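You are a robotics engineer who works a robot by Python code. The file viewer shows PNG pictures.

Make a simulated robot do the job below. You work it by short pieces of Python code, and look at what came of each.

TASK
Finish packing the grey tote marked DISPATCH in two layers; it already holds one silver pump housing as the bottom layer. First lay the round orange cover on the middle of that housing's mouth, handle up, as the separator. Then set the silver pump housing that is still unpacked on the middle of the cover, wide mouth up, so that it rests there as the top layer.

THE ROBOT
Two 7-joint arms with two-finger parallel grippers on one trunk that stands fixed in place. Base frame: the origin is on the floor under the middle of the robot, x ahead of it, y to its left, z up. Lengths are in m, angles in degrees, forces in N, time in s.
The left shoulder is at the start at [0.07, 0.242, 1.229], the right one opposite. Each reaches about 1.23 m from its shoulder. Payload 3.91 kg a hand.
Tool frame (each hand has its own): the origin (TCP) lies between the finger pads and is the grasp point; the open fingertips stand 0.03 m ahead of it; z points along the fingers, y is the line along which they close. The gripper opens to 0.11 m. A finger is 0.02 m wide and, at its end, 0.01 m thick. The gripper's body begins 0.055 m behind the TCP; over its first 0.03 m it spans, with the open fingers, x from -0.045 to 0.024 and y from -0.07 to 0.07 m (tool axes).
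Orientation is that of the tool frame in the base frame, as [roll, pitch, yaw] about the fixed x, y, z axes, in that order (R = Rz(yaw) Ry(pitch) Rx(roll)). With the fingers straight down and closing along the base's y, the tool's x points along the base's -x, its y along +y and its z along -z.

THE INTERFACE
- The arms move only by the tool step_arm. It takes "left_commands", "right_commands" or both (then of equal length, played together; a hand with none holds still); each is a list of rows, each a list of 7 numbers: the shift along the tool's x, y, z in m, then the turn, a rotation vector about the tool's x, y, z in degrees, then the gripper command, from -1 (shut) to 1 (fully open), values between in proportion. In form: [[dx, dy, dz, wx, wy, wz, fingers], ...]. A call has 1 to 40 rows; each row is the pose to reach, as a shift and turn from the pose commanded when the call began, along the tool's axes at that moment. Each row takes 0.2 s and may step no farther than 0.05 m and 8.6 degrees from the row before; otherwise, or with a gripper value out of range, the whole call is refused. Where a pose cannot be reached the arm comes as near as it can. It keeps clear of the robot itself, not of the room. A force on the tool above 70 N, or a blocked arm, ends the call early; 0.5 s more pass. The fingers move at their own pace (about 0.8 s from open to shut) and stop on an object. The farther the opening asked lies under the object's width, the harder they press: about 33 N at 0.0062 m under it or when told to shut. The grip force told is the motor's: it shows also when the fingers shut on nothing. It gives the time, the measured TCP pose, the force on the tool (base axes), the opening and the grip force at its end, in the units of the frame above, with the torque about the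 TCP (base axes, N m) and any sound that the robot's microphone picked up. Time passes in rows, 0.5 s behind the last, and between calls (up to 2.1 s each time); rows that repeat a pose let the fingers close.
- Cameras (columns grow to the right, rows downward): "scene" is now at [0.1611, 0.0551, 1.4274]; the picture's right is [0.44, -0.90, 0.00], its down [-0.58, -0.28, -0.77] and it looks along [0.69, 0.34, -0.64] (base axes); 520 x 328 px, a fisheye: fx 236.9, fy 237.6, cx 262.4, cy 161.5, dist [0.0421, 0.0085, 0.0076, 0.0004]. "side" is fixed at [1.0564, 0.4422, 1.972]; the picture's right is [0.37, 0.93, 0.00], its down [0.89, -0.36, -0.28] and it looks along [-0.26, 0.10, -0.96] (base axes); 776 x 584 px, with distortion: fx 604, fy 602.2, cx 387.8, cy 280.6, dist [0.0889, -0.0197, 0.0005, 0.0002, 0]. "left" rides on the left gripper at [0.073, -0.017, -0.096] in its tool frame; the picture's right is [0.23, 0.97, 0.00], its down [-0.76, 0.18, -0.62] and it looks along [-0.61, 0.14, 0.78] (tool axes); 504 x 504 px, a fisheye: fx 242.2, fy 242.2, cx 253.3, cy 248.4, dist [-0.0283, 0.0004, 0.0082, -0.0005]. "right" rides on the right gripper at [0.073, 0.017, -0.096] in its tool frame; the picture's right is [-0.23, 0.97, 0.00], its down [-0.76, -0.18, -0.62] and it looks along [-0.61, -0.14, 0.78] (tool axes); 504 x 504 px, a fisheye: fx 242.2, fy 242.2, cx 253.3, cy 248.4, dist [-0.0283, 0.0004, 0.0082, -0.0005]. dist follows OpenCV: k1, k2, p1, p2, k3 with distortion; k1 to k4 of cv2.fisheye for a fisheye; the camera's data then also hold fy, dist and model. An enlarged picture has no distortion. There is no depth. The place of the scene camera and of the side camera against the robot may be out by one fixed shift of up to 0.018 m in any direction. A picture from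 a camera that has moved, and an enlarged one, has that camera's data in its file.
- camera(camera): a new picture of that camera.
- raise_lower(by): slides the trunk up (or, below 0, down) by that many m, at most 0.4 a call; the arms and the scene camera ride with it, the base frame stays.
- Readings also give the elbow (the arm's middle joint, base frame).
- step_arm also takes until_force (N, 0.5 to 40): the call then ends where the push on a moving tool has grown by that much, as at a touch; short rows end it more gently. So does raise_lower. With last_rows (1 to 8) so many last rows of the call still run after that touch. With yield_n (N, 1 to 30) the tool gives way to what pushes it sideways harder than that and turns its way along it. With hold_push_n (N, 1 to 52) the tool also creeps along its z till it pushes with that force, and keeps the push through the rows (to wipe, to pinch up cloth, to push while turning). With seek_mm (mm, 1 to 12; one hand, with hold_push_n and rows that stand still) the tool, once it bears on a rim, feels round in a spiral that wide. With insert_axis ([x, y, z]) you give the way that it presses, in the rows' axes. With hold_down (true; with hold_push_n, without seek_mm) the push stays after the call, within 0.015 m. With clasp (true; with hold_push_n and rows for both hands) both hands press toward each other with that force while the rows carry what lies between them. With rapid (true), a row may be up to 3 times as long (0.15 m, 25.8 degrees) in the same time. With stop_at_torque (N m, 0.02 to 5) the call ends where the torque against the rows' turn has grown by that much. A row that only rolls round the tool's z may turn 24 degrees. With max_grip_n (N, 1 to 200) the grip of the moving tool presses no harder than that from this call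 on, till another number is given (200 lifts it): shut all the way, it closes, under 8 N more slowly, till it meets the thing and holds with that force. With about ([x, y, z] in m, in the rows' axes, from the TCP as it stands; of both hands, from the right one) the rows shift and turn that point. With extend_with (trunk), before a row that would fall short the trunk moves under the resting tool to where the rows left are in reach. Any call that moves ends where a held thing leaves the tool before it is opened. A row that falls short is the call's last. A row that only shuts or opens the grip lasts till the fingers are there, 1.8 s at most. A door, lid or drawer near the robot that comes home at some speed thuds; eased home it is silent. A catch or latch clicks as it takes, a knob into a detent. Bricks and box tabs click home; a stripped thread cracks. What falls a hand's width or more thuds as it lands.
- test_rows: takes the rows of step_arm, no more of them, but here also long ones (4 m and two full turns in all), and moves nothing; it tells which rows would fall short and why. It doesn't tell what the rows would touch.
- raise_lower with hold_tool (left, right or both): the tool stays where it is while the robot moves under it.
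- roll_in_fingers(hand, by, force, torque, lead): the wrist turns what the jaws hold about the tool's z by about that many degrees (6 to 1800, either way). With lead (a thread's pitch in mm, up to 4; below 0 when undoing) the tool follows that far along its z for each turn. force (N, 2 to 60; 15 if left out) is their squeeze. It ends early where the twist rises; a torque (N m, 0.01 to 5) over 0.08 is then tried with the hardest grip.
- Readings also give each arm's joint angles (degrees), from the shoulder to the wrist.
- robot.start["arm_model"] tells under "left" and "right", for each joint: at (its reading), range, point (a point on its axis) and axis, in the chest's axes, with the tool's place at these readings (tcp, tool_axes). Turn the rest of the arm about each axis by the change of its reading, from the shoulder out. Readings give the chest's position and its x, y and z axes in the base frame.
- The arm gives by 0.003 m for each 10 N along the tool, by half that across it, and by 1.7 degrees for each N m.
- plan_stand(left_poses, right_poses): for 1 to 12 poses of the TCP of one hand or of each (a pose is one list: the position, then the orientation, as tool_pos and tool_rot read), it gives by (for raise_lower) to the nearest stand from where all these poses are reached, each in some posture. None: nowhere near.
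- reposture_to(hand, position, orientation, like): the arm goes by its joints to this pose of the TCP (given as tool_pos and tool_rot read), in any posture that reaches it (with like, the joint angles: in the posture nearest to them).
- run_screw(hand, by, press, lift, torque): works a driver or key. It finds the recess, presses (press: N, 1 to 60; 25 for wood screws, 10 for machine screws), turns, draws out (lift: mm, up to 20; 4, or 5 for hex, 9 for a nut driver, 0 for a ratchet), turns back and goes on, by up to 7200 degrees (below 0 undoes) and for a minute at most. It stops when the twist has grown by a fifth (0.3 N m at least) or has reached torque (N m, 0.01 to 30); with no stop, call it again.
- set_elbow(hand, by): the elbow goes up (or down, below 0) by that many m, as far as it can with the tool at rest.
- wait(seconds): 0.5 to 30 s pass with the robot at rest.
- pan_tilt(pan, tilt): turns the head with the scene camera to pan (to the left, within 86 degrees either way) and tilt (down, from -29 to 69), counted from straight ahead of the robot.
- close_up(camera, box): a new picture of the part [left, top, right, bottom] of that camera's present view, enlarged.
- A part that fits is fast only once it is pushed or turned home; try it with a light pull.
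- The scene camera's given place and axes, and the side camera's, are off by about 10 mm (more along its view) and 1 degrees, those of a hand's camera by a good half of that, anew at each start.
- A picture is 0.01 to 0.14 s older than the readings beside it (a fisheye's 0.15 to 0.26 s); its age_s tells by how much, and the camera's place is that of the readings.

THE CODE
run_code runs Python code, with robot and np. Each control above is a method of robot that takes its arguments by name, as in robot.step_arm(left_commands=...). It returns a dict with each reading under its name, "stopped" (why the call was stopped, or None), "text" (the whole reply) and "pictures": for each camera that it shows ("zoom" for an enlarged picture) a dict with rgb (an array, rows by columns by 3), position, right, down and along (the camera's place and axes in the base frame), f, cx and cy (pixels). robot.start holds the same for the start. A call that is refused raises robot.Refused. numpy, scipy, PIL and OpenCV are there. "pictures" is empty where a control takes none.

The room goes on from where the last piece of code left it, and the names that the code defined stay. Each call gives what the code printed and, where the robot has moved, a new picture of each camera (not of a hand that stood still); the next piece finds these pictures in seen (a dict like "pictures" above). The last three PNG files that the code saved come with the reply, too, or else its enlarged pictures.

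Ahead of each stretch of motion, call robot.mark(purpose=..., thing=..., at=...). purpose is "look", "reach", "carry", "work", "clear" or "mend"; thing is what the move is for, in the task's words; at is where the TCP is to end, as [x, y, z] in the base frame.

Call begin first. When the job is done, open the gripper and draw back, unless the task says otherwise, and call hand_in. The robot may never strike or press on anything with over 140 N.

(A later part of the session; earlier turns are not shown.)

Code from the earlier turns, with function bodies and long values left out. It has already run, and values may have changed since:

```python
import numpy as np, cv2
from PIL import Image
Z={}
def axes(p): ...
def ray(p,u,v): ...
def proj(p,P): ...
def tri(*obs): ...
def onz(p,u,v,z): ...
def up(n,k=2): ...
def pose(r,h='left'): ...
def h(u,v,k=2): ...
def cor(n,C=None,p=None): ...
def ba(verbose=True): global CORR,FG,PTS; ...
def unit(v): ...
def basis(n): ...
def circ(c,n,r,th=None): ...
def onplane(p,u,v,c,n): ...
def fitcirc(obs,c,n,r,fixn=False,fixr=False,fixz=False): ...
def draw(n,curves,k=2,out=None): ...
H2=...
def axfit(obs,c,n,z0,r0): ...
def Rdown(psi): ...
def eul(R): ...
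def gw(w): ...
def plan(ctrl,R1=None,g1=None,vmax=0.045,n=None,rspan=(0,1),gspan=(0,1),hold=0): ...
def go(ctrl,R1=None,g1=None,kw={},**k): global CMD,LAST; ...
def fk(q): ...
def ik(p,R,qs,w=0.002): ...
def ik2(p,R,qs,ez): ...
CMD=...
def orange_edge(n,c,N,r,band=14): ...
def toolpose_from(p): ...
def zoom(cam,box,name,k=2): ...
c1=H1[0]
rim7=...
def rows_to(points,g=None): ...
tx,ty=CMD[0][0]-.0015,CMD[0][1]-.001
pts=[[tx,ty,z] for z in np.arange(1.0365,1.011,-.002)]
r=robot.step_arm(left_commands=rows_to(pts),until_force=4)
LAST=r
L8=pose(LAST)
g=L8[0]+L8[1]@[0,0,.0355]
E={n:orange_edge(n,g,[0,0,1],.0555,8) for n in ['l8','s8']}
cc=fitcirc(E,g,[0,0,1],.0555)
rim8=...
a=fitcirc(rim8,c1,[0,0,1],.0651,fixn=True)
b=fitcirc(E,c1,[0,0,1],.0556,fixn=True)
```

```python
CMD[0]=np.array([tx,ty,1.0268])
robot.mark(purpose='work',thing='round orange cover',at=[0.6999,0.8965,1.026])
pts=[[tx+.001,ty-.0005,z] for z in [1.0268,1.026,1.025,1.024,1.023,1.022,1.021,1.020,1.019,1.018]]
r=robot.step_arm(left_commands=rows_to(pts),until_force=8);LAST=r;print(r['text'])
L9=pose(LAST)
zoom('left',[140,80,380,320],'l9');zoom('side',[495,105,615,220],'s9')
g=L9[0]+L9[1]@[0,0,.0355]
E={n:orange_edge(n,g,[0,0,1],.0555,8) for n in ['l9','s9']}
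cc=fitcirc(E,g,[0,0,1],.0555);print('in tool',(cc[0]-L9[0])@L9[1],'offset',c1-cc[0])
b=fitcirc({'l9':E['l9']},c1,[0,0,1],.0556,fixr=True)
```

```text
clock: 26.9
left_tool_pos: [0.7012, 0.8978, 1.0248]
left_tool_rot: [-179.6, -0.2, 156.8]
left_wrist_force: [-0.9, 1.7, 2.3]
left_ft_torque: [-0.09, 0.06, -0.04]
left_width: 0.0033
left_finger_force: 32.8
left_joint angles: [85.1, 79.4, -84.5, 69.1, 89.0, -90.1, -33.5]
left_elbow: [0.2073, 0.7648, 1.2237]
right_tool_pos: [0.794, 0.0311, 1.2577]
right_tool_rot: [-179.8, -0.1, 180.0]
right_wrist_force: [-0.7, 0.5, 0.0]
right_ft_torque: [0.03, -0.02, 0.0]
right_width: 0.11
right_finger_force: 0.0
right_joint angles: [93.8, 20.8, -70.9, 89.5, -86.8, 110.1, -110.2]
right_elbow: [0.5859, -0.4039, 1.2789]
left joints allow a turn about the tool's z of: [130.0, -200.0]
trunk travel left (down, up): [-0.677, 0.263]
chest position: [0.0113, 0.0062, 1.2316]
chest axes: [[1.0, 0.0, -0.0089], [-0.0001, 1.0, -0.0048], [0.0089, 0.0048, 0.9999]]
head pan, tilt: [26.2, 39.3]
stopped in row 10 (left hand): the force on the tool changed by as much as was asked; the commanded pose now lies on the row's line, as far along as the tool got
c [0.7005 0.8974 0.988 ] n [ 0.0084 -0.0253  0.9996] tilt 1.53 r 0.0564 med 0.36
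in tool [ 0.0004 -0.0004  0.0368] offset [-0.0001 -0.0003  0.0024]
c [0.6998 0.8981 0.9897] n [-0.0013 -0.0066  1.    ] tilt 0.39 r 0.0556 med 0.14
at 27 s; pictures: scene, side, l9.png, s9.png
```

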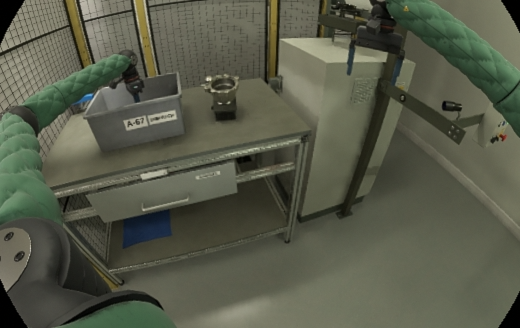

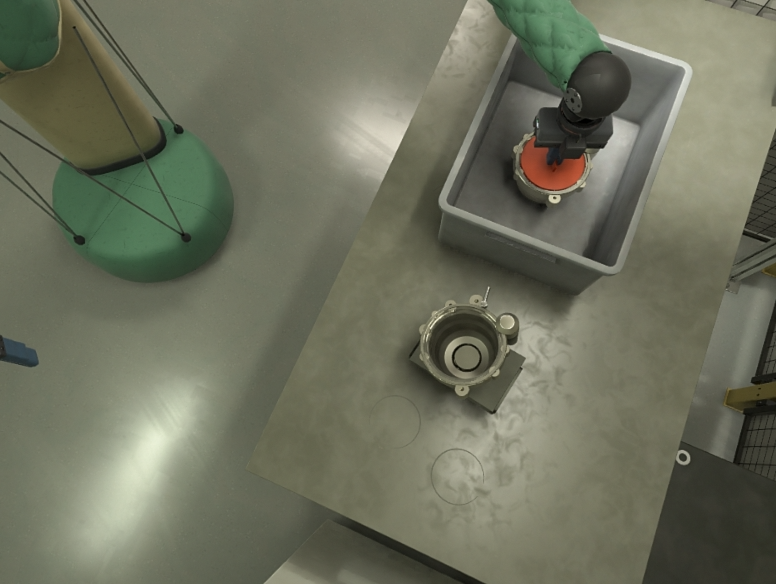

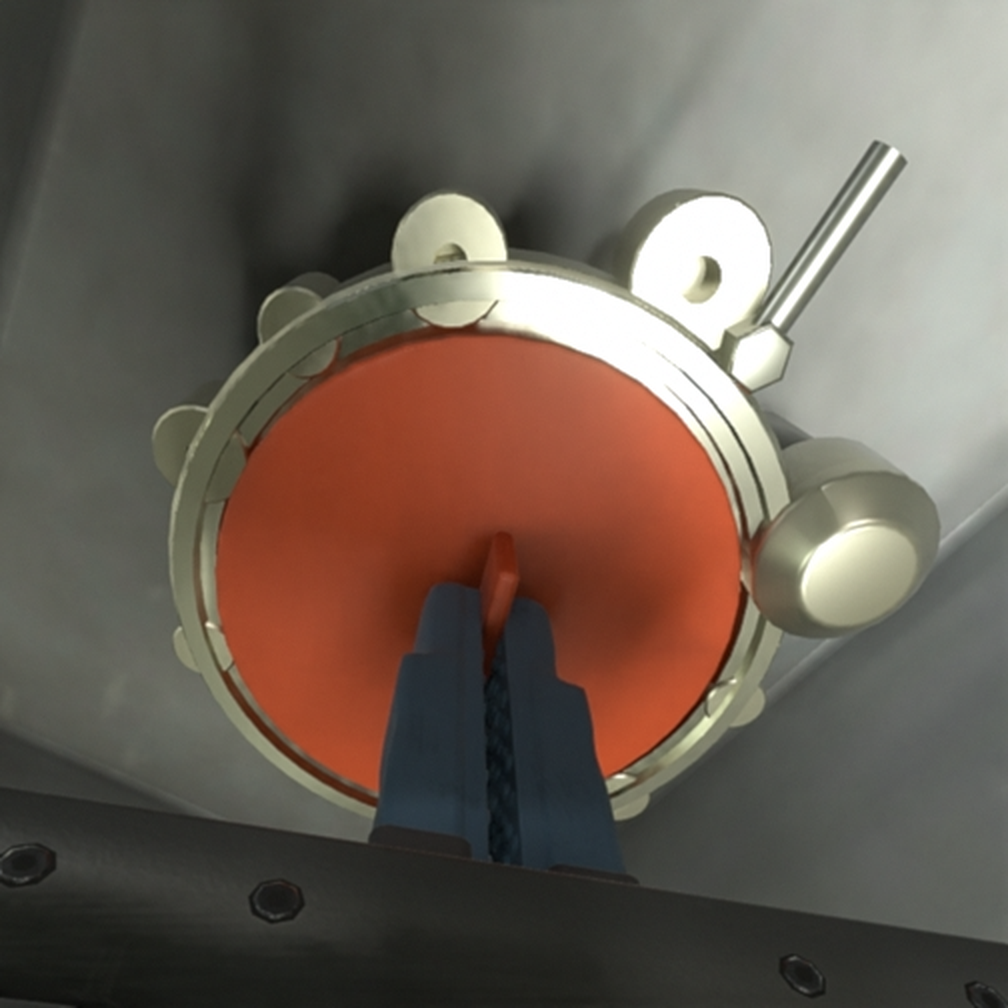

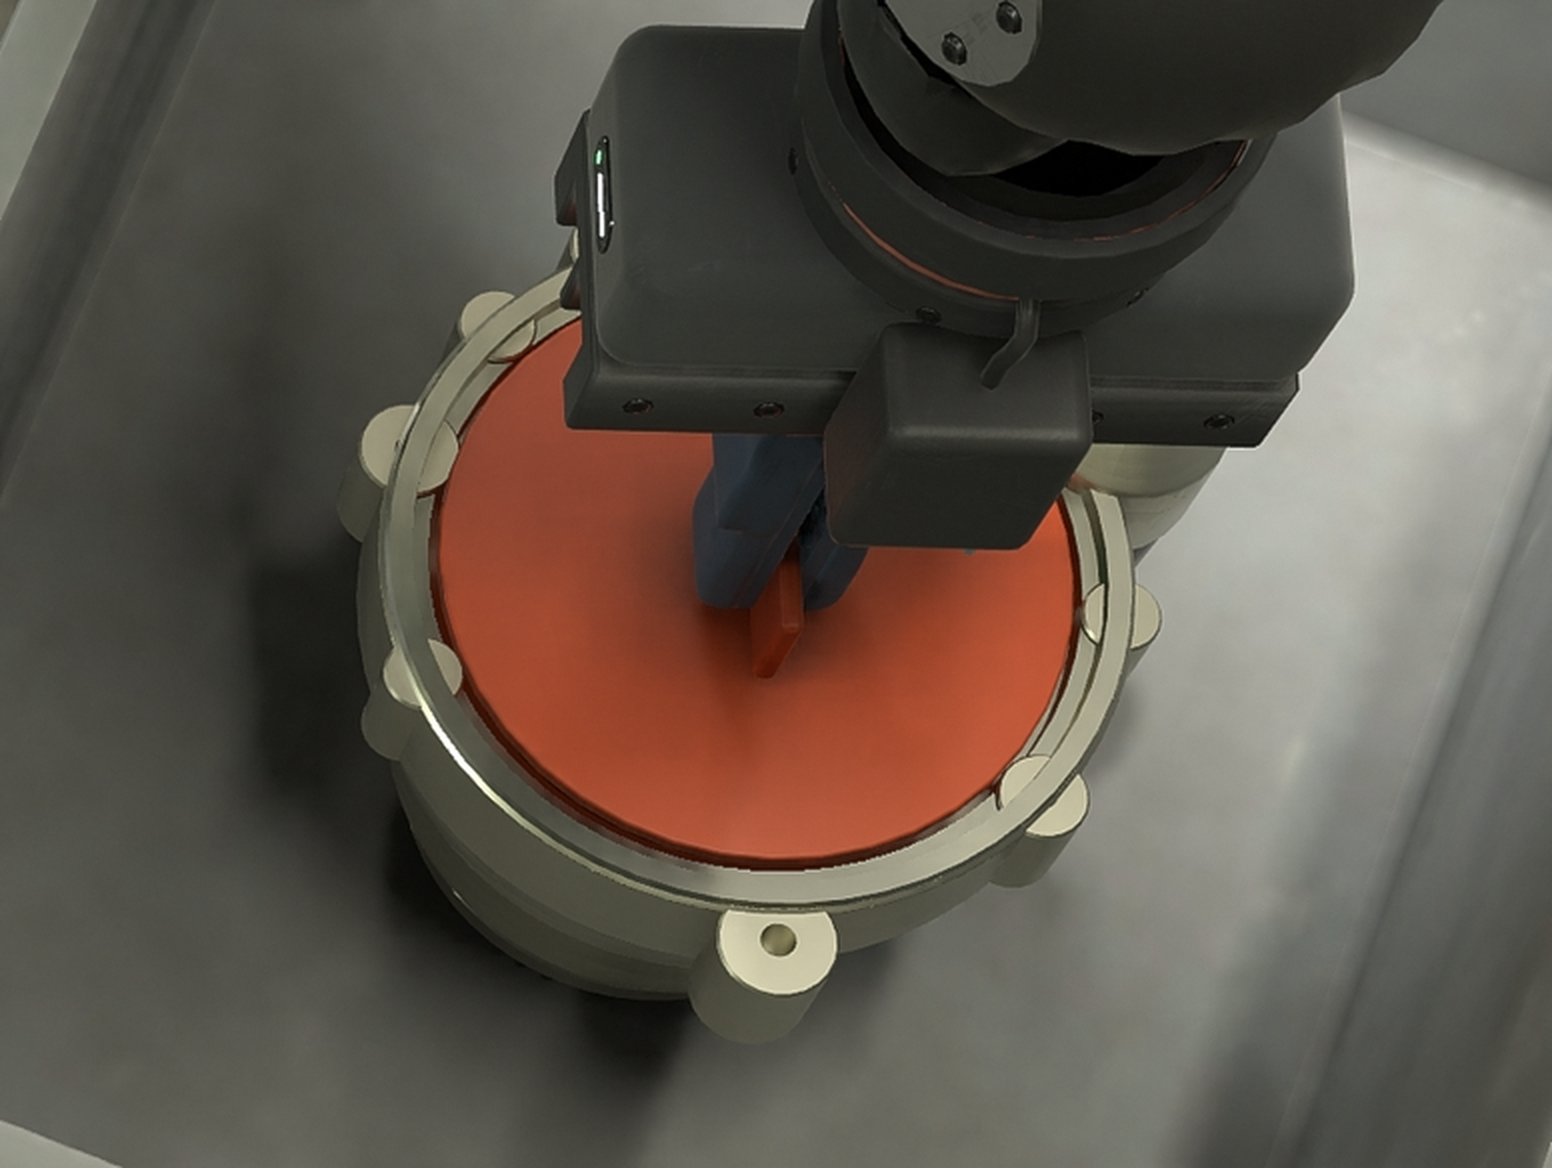

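```python
def rectify(n,c,N=(0,0,1),half=0.075,px=1200):
    a,b=basis(N);s=(np.arange(px)+.5)/px*2*half-half
    X,Y=np.meshgrid(s,-s);P=np.array(c)+X.reshape(-1,1)*a+Y.reshape(-1,1)*b
    uv=proj(cor(n),P).astype('float32');return cv2.remap(Z[n]['rgb'],uv[:,0].reshape(px,px),uv[:,1].reshape(px,px),cv2.INTER_CUBIC)
def ring(im,r,c=(0,0),col=(0,255,0),half=0.075):
    px=im.shape[0];k=px/2/half
    for t in np.linspace(0,2*np.pi,240,endpoint=False): cv2.circle(im,(int(px/2+k*(c[0]+r*np.cos(t))),int(px/2-k*(c[1]+r*np.sin(t)))),1,col,-1)
c1=fitcirc({'s7':rim7['s7']},c1,[0,0,1],.0651,fixn=True,fixz=True)[0]
zoom('side',[508,125,588,205],'s9b')
rim9={'l9':[h(480,262),h(168,540),h(220,388),h(330,294),h(600,283),h(700,335),h(783,470),h(200,675),h(280,766),h(360,812),h(690,770),h(778,645)]}
a9=fitcirc(rim9,c1,[0,0,1],.0651,fixr=True,fixn=True)
b=fitcirc({'l9':E['l9']},c1,[0,0,1],.0556,fixr=True,fixn=True);print(a9[0]-b[0])
for n,c in [('s_h1',c1),('s9b',c1),('l9',a9[0])]:
    im=rectify(n,c-[0,0,.0015]);ring(im,.0555);Image.fromarray(im).save(n+'_r.png')
```

```text
c [0.7005 0.8969 0.9904] n [-0. -0.  1.] tilt 0.00 r 0.0651 med 0.04
c [0.6988 0.8991 0.9901] n [ 0. -0.  1.] tilt 0.00 r 0.0651 med 0.22
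c [0.6999 0.8982 0.9896] n [ 0. -0.  1.] tilt 0.00 r 0.0556 med 0.16
[-0.001   0.0009  0.0005]
at 27 s; pictures: s_h1_r.png, s9b_r.png, l9_r.png
```

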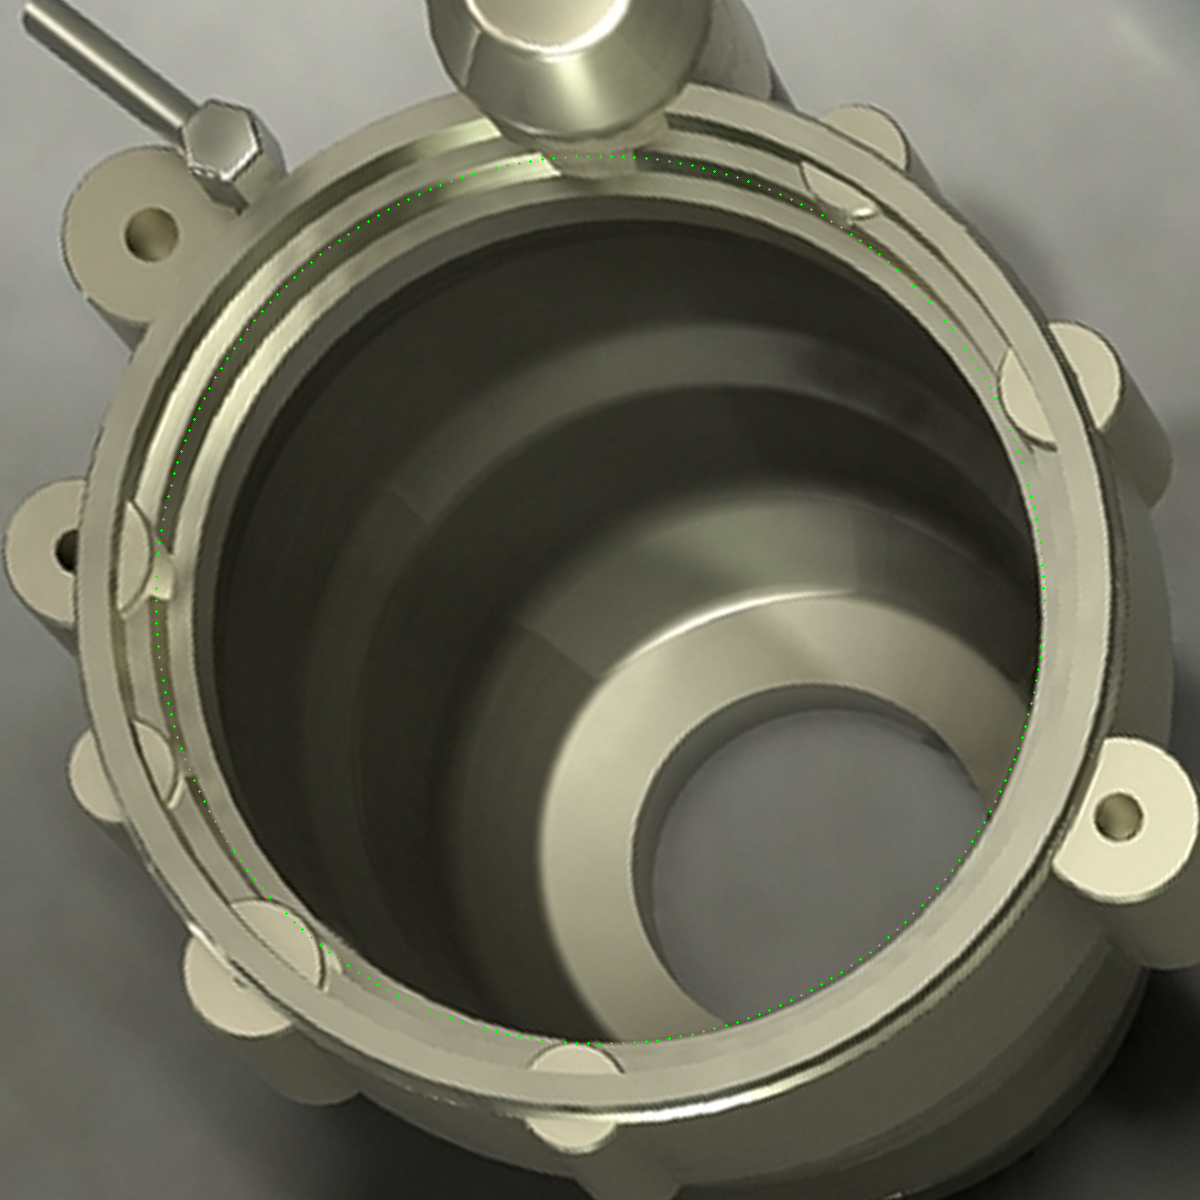

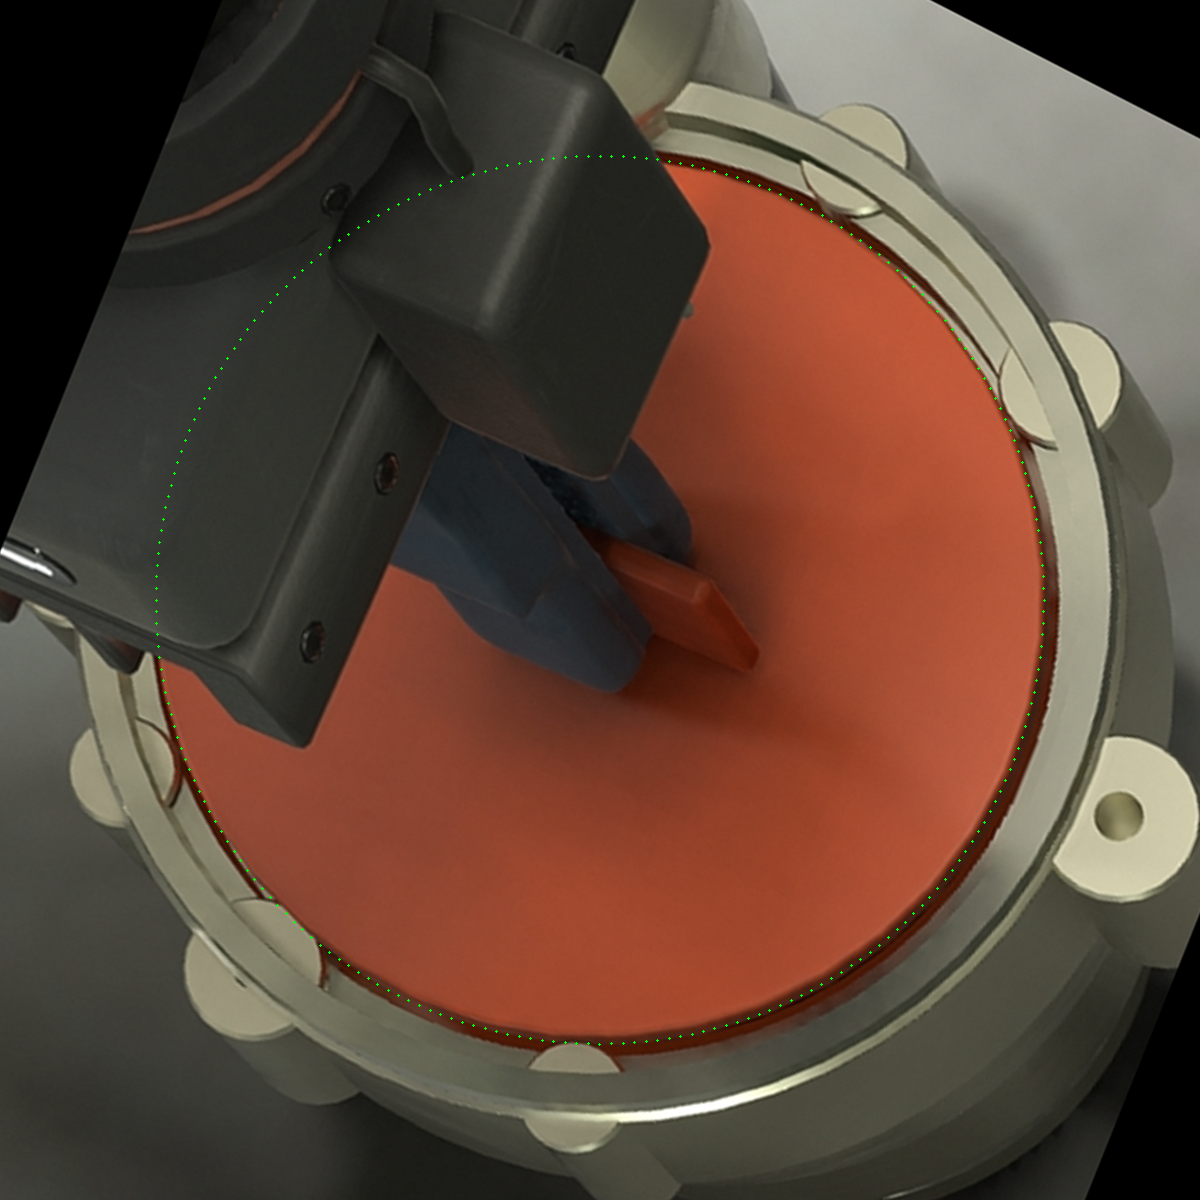

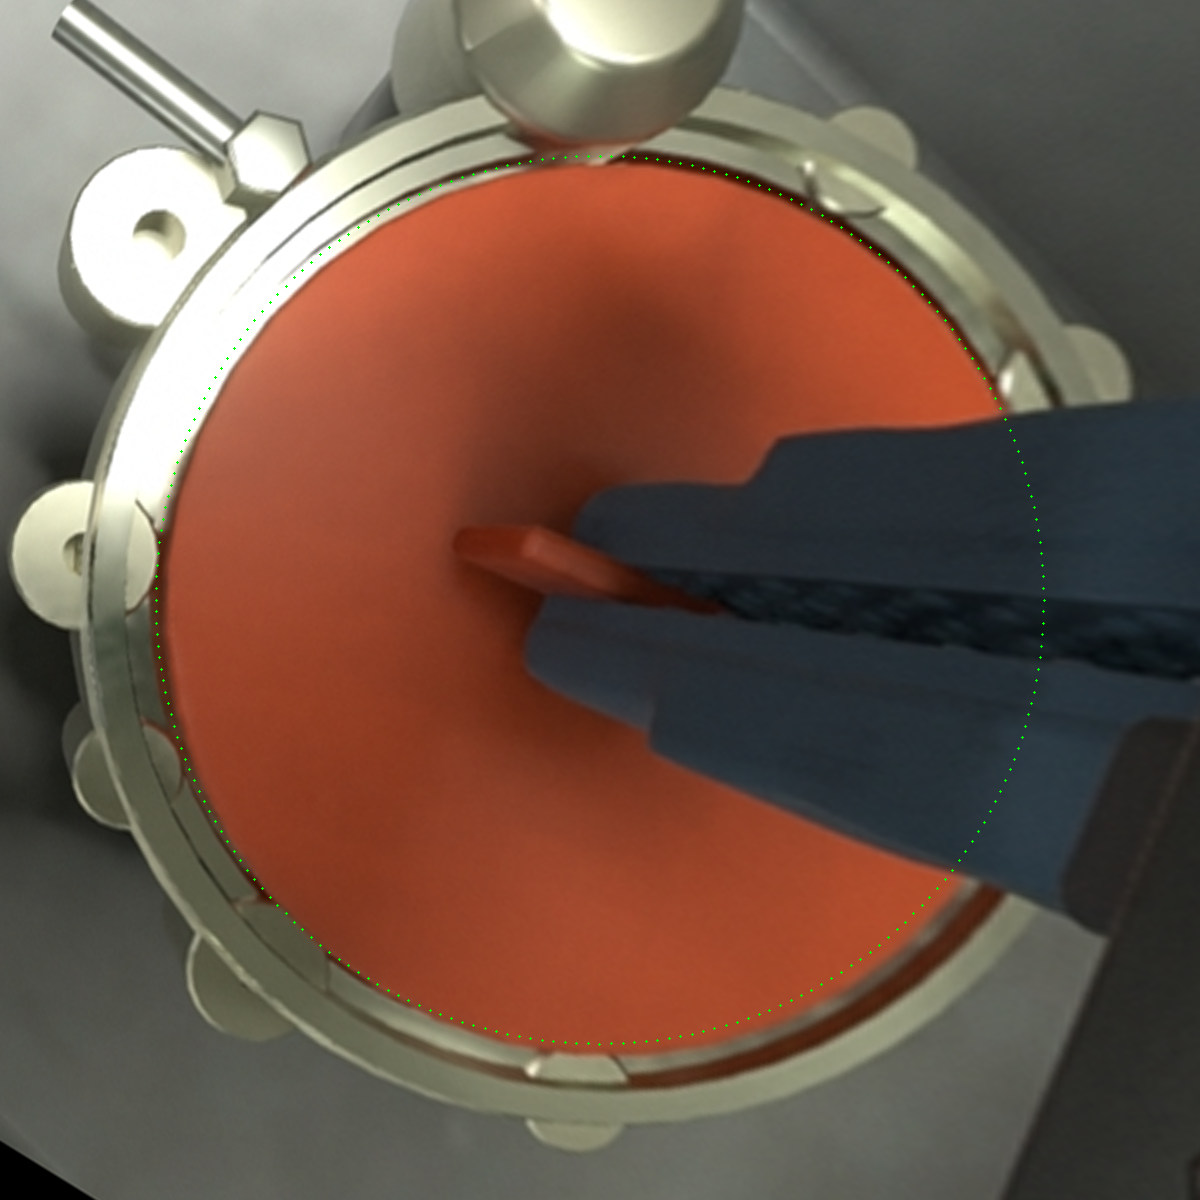

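```python
CMD[0]=np.array([tx+.001,ty-.0005,1.024])
robot.mark(purpose='clear',thing='round orange cover',at=[0.70,0.897,1.15])
r=robot.step_arm(left_commands=[[0,0,0,0,0,0,gw(0.03)]]);CMD[2]=gw(.03);LAST=r;print(r['text'])
L10=pose(LAST)
zoom('left',[140,80,380,320],'l10');zoom('side',[495,105,615,220],'s10')
g=c1-[0,0,.002]
E={n:orange_edge(n,g,[0,0,1],.0555,8) for n in ['l10','s10']}
cc=fitcirc(E,g,[0,0,1],.0555);print('offset',c1-cc[0])
b=fitcirc({'l10':E['l10']},c1,[0,0,1],.0556,fixr=True)
zoom('side',[400,275,540,415],'s10_h2')
H2o={'s_h2':[(360,118),(181,295),(541,285),(362,460),(230,412),(470,148),(270,141),(440,442)],
 'c_h2b':[h(540,240),h(275,395),h(796,385),h(530,546),h(680,262),h(400,270),h(680,515),h(420,531)],
 'l1_h2':[h(420,481),h(106,750),h(773,760),h(150,610),h(620,537),h(280,507)]}
H2=fitcirc(H2o,*H2);draw('s10_h2',[circ(*H2)])
```

```text
clock: 27.6
left_tool_pos: [0.7009, 0.8977, 1.0245]
left_tool_rot: [-179.9, 0.2, 156.9]
left_wrist_force: [-0.1, -0.7, -0.2]
left_mean force: [-0.61, 0.44, 0.87]
left_ft_torque: [-0.02, -0.02, 0.0]
left_width: 0.0298
left_finger_force: 0.1
left_joint angles: [85.0, 79.6, -84.4, 69.5, 88.9, -89.6, -33.3]
left_elbow: [0.205, 0.766, 1.2236]
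right_tool_pos: [0.794, 0.031, 1.2577]
right_tool_rot: [-179.9, -0.1, 180.0]
right_wrist_force: [0.7, -0.8, 0.4]
right_mean force: [0.19, 0.04, -0.07]
right_ft_torque: [-0.01, -0.02, -0.01]
right_width: 0.11
right_finger_force: 0.1
right_joint angles: [93.8, 20.8, -70.9, 89.6, -86.7, 110.2, -110.1]
right_elbow: [0.5859, -0.4039, 1.2789]
left joints allow a turn about the tool's z of: [130.0, -200.0]
trunk travel left (down, up): [-0.677, 0.263]
chest position: [0.0118, 0.0063, 1.2317]
chest axes: [[1.0, -0.0002, -0.0093], [0.0001, 1.0, -0.0049], [0.0093, 0.0049, 0.9999]]
head pan, tilt: [26.2, 39.3]
c [0.6994 0.8963 0.9848] n [0.0292 0.0553 0.998 ] tilt 3.59 r 0.0560 med 0.21
offset [0.0011 0.0006 0.0056]
c [0.6989 0.8966 0.987 ] n [-0.0195  0.055   0.9983] tilt 3.35 r 0.0556 med 0.12
c [0.9488 0.6082 1.0524] n [-0.1914 -0.109   0.9754] tilt 12.72 r 0.0656 med 0.36
at 28 s; pictures: scene, left, side, s10.png, s10_h2.png, s10_h2_o.png
```

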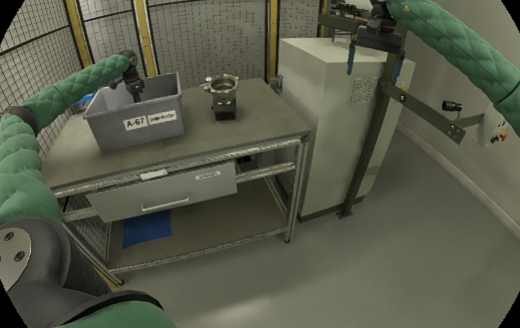

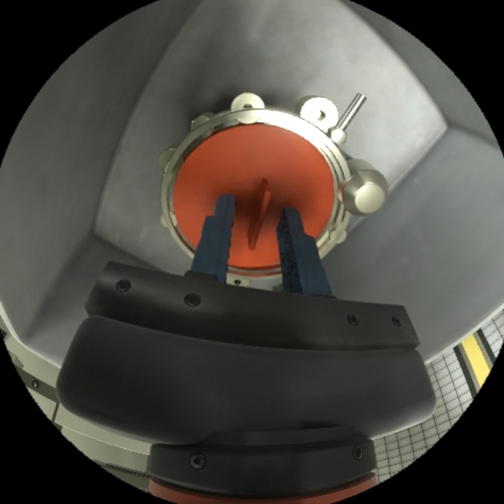

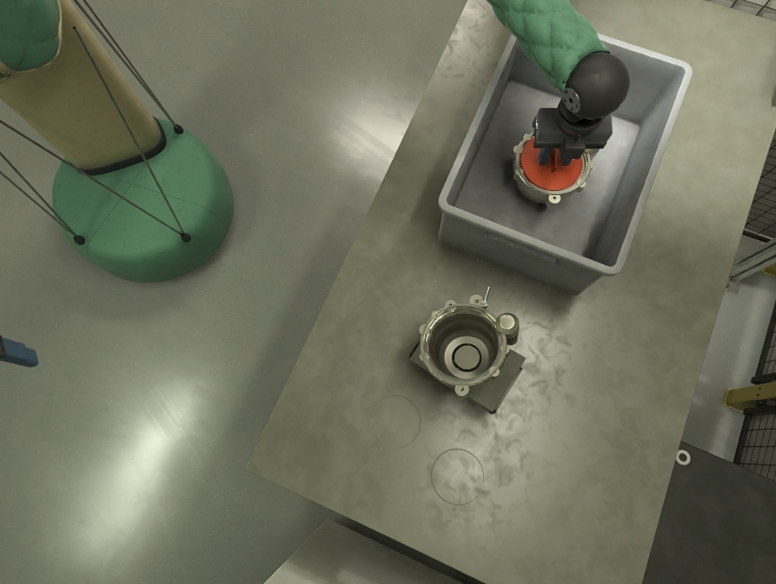

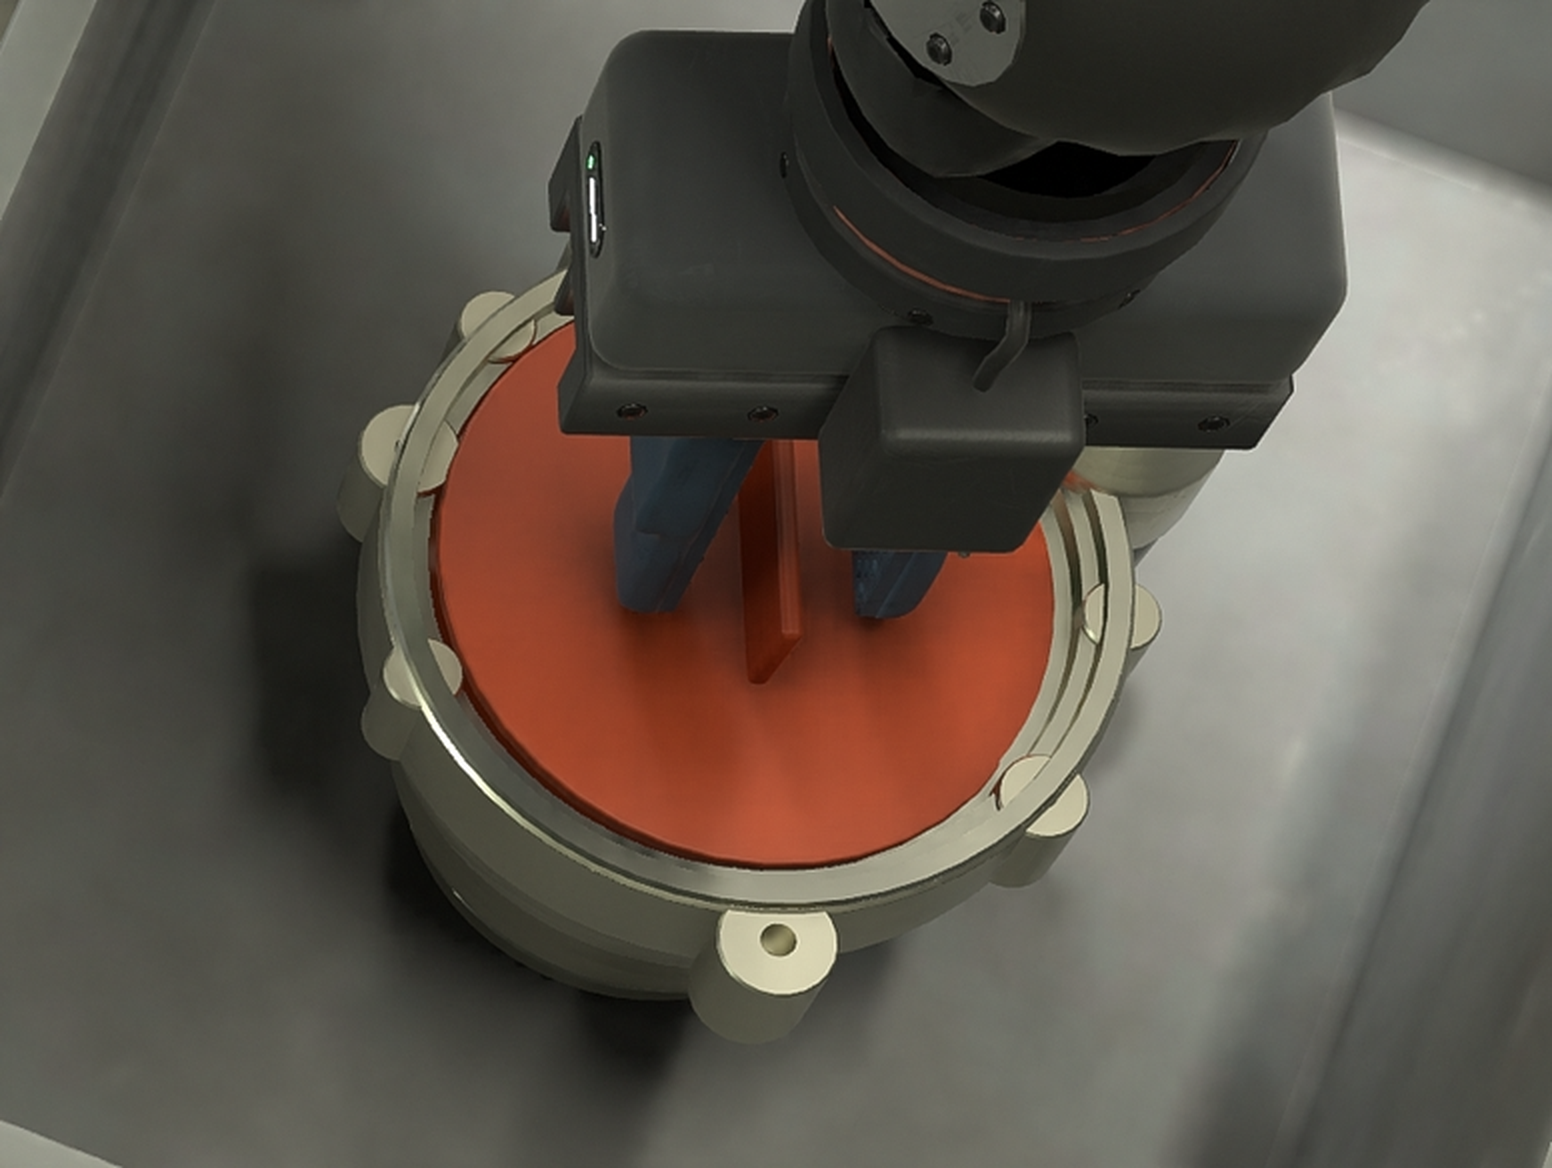

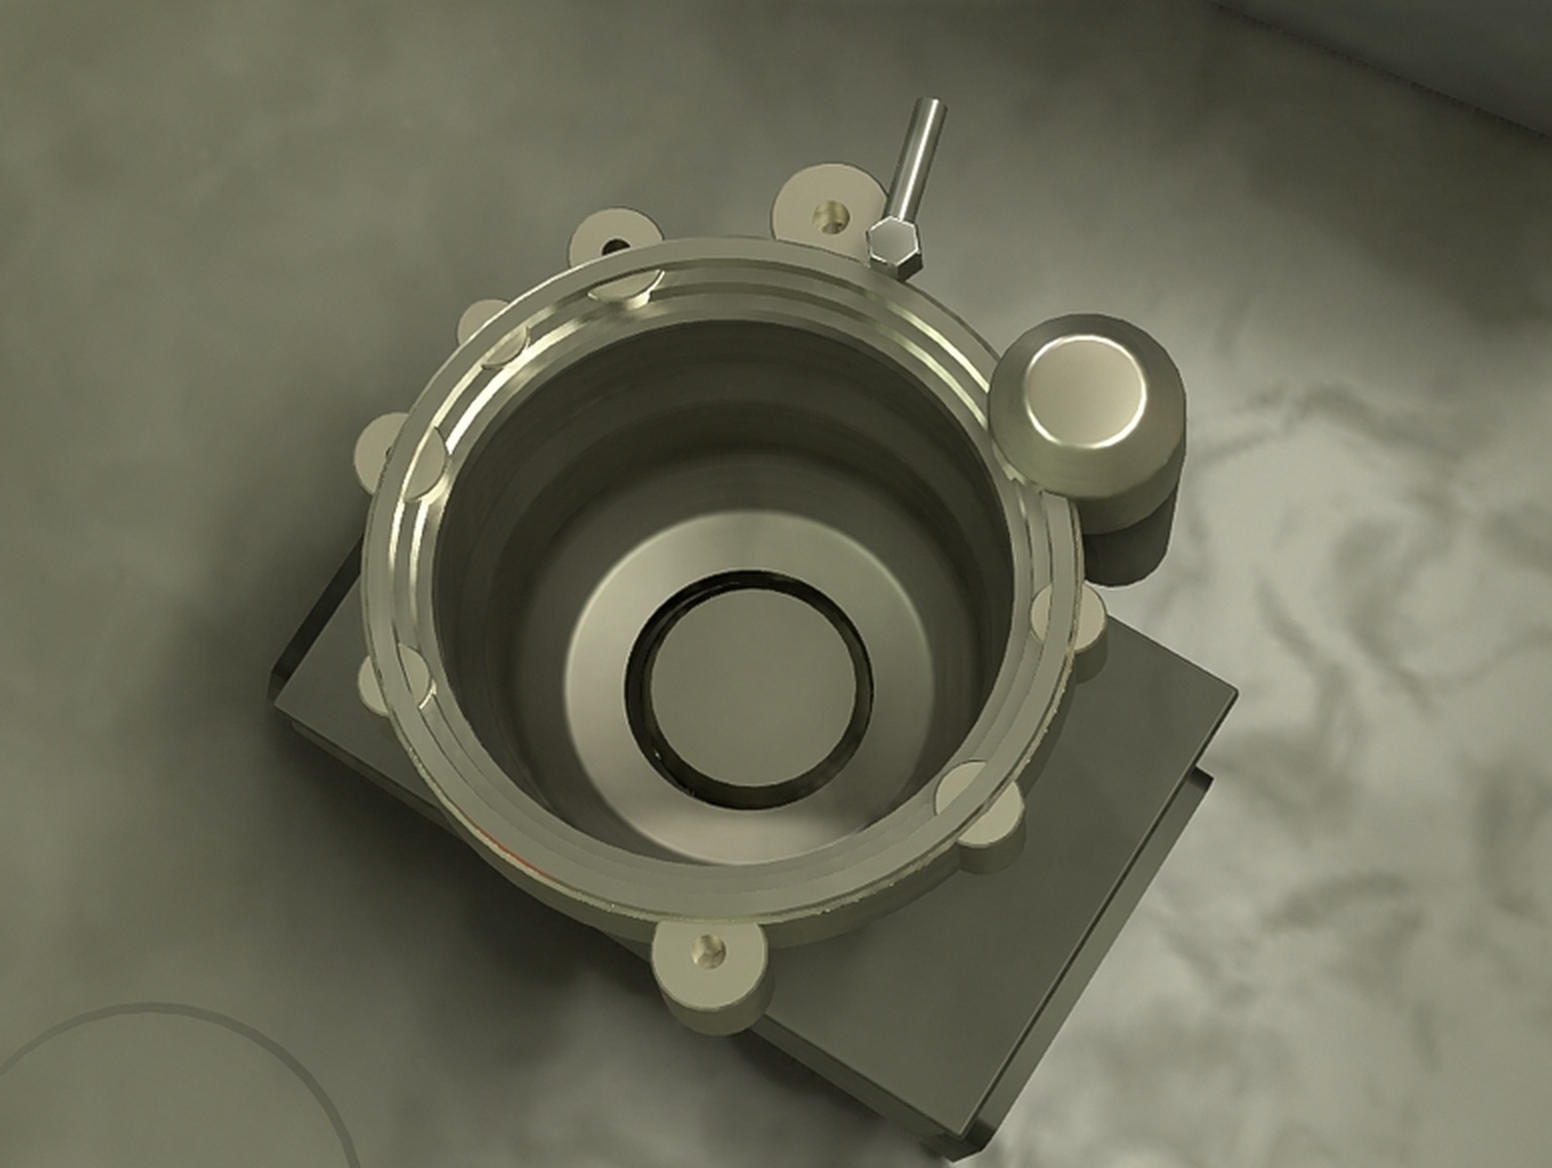

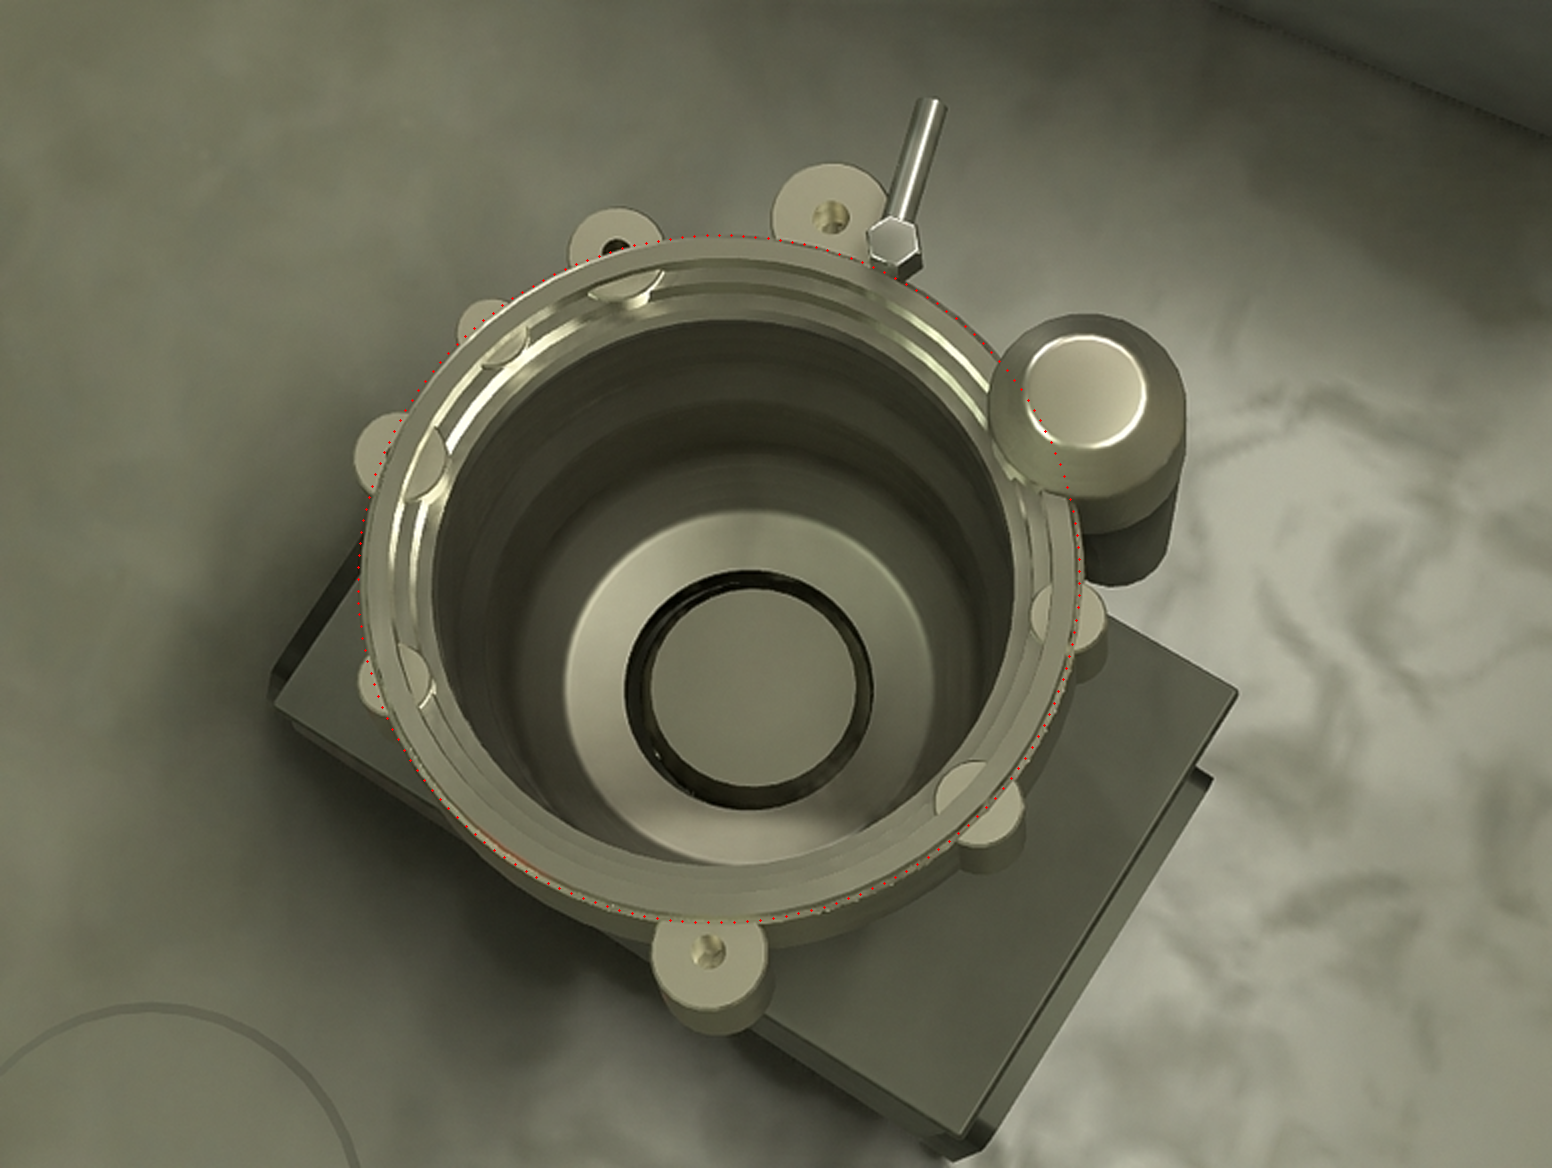

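```python
zoom('left',[155,95,365,305],'l10b',3);zoom('side',[508,125,588,205],'s10b');zoom('left',[270,140,400,280],'l10c',3)
```

```text
at 28 s; pictures: l10b.png, s10b.png, l10c.png
```

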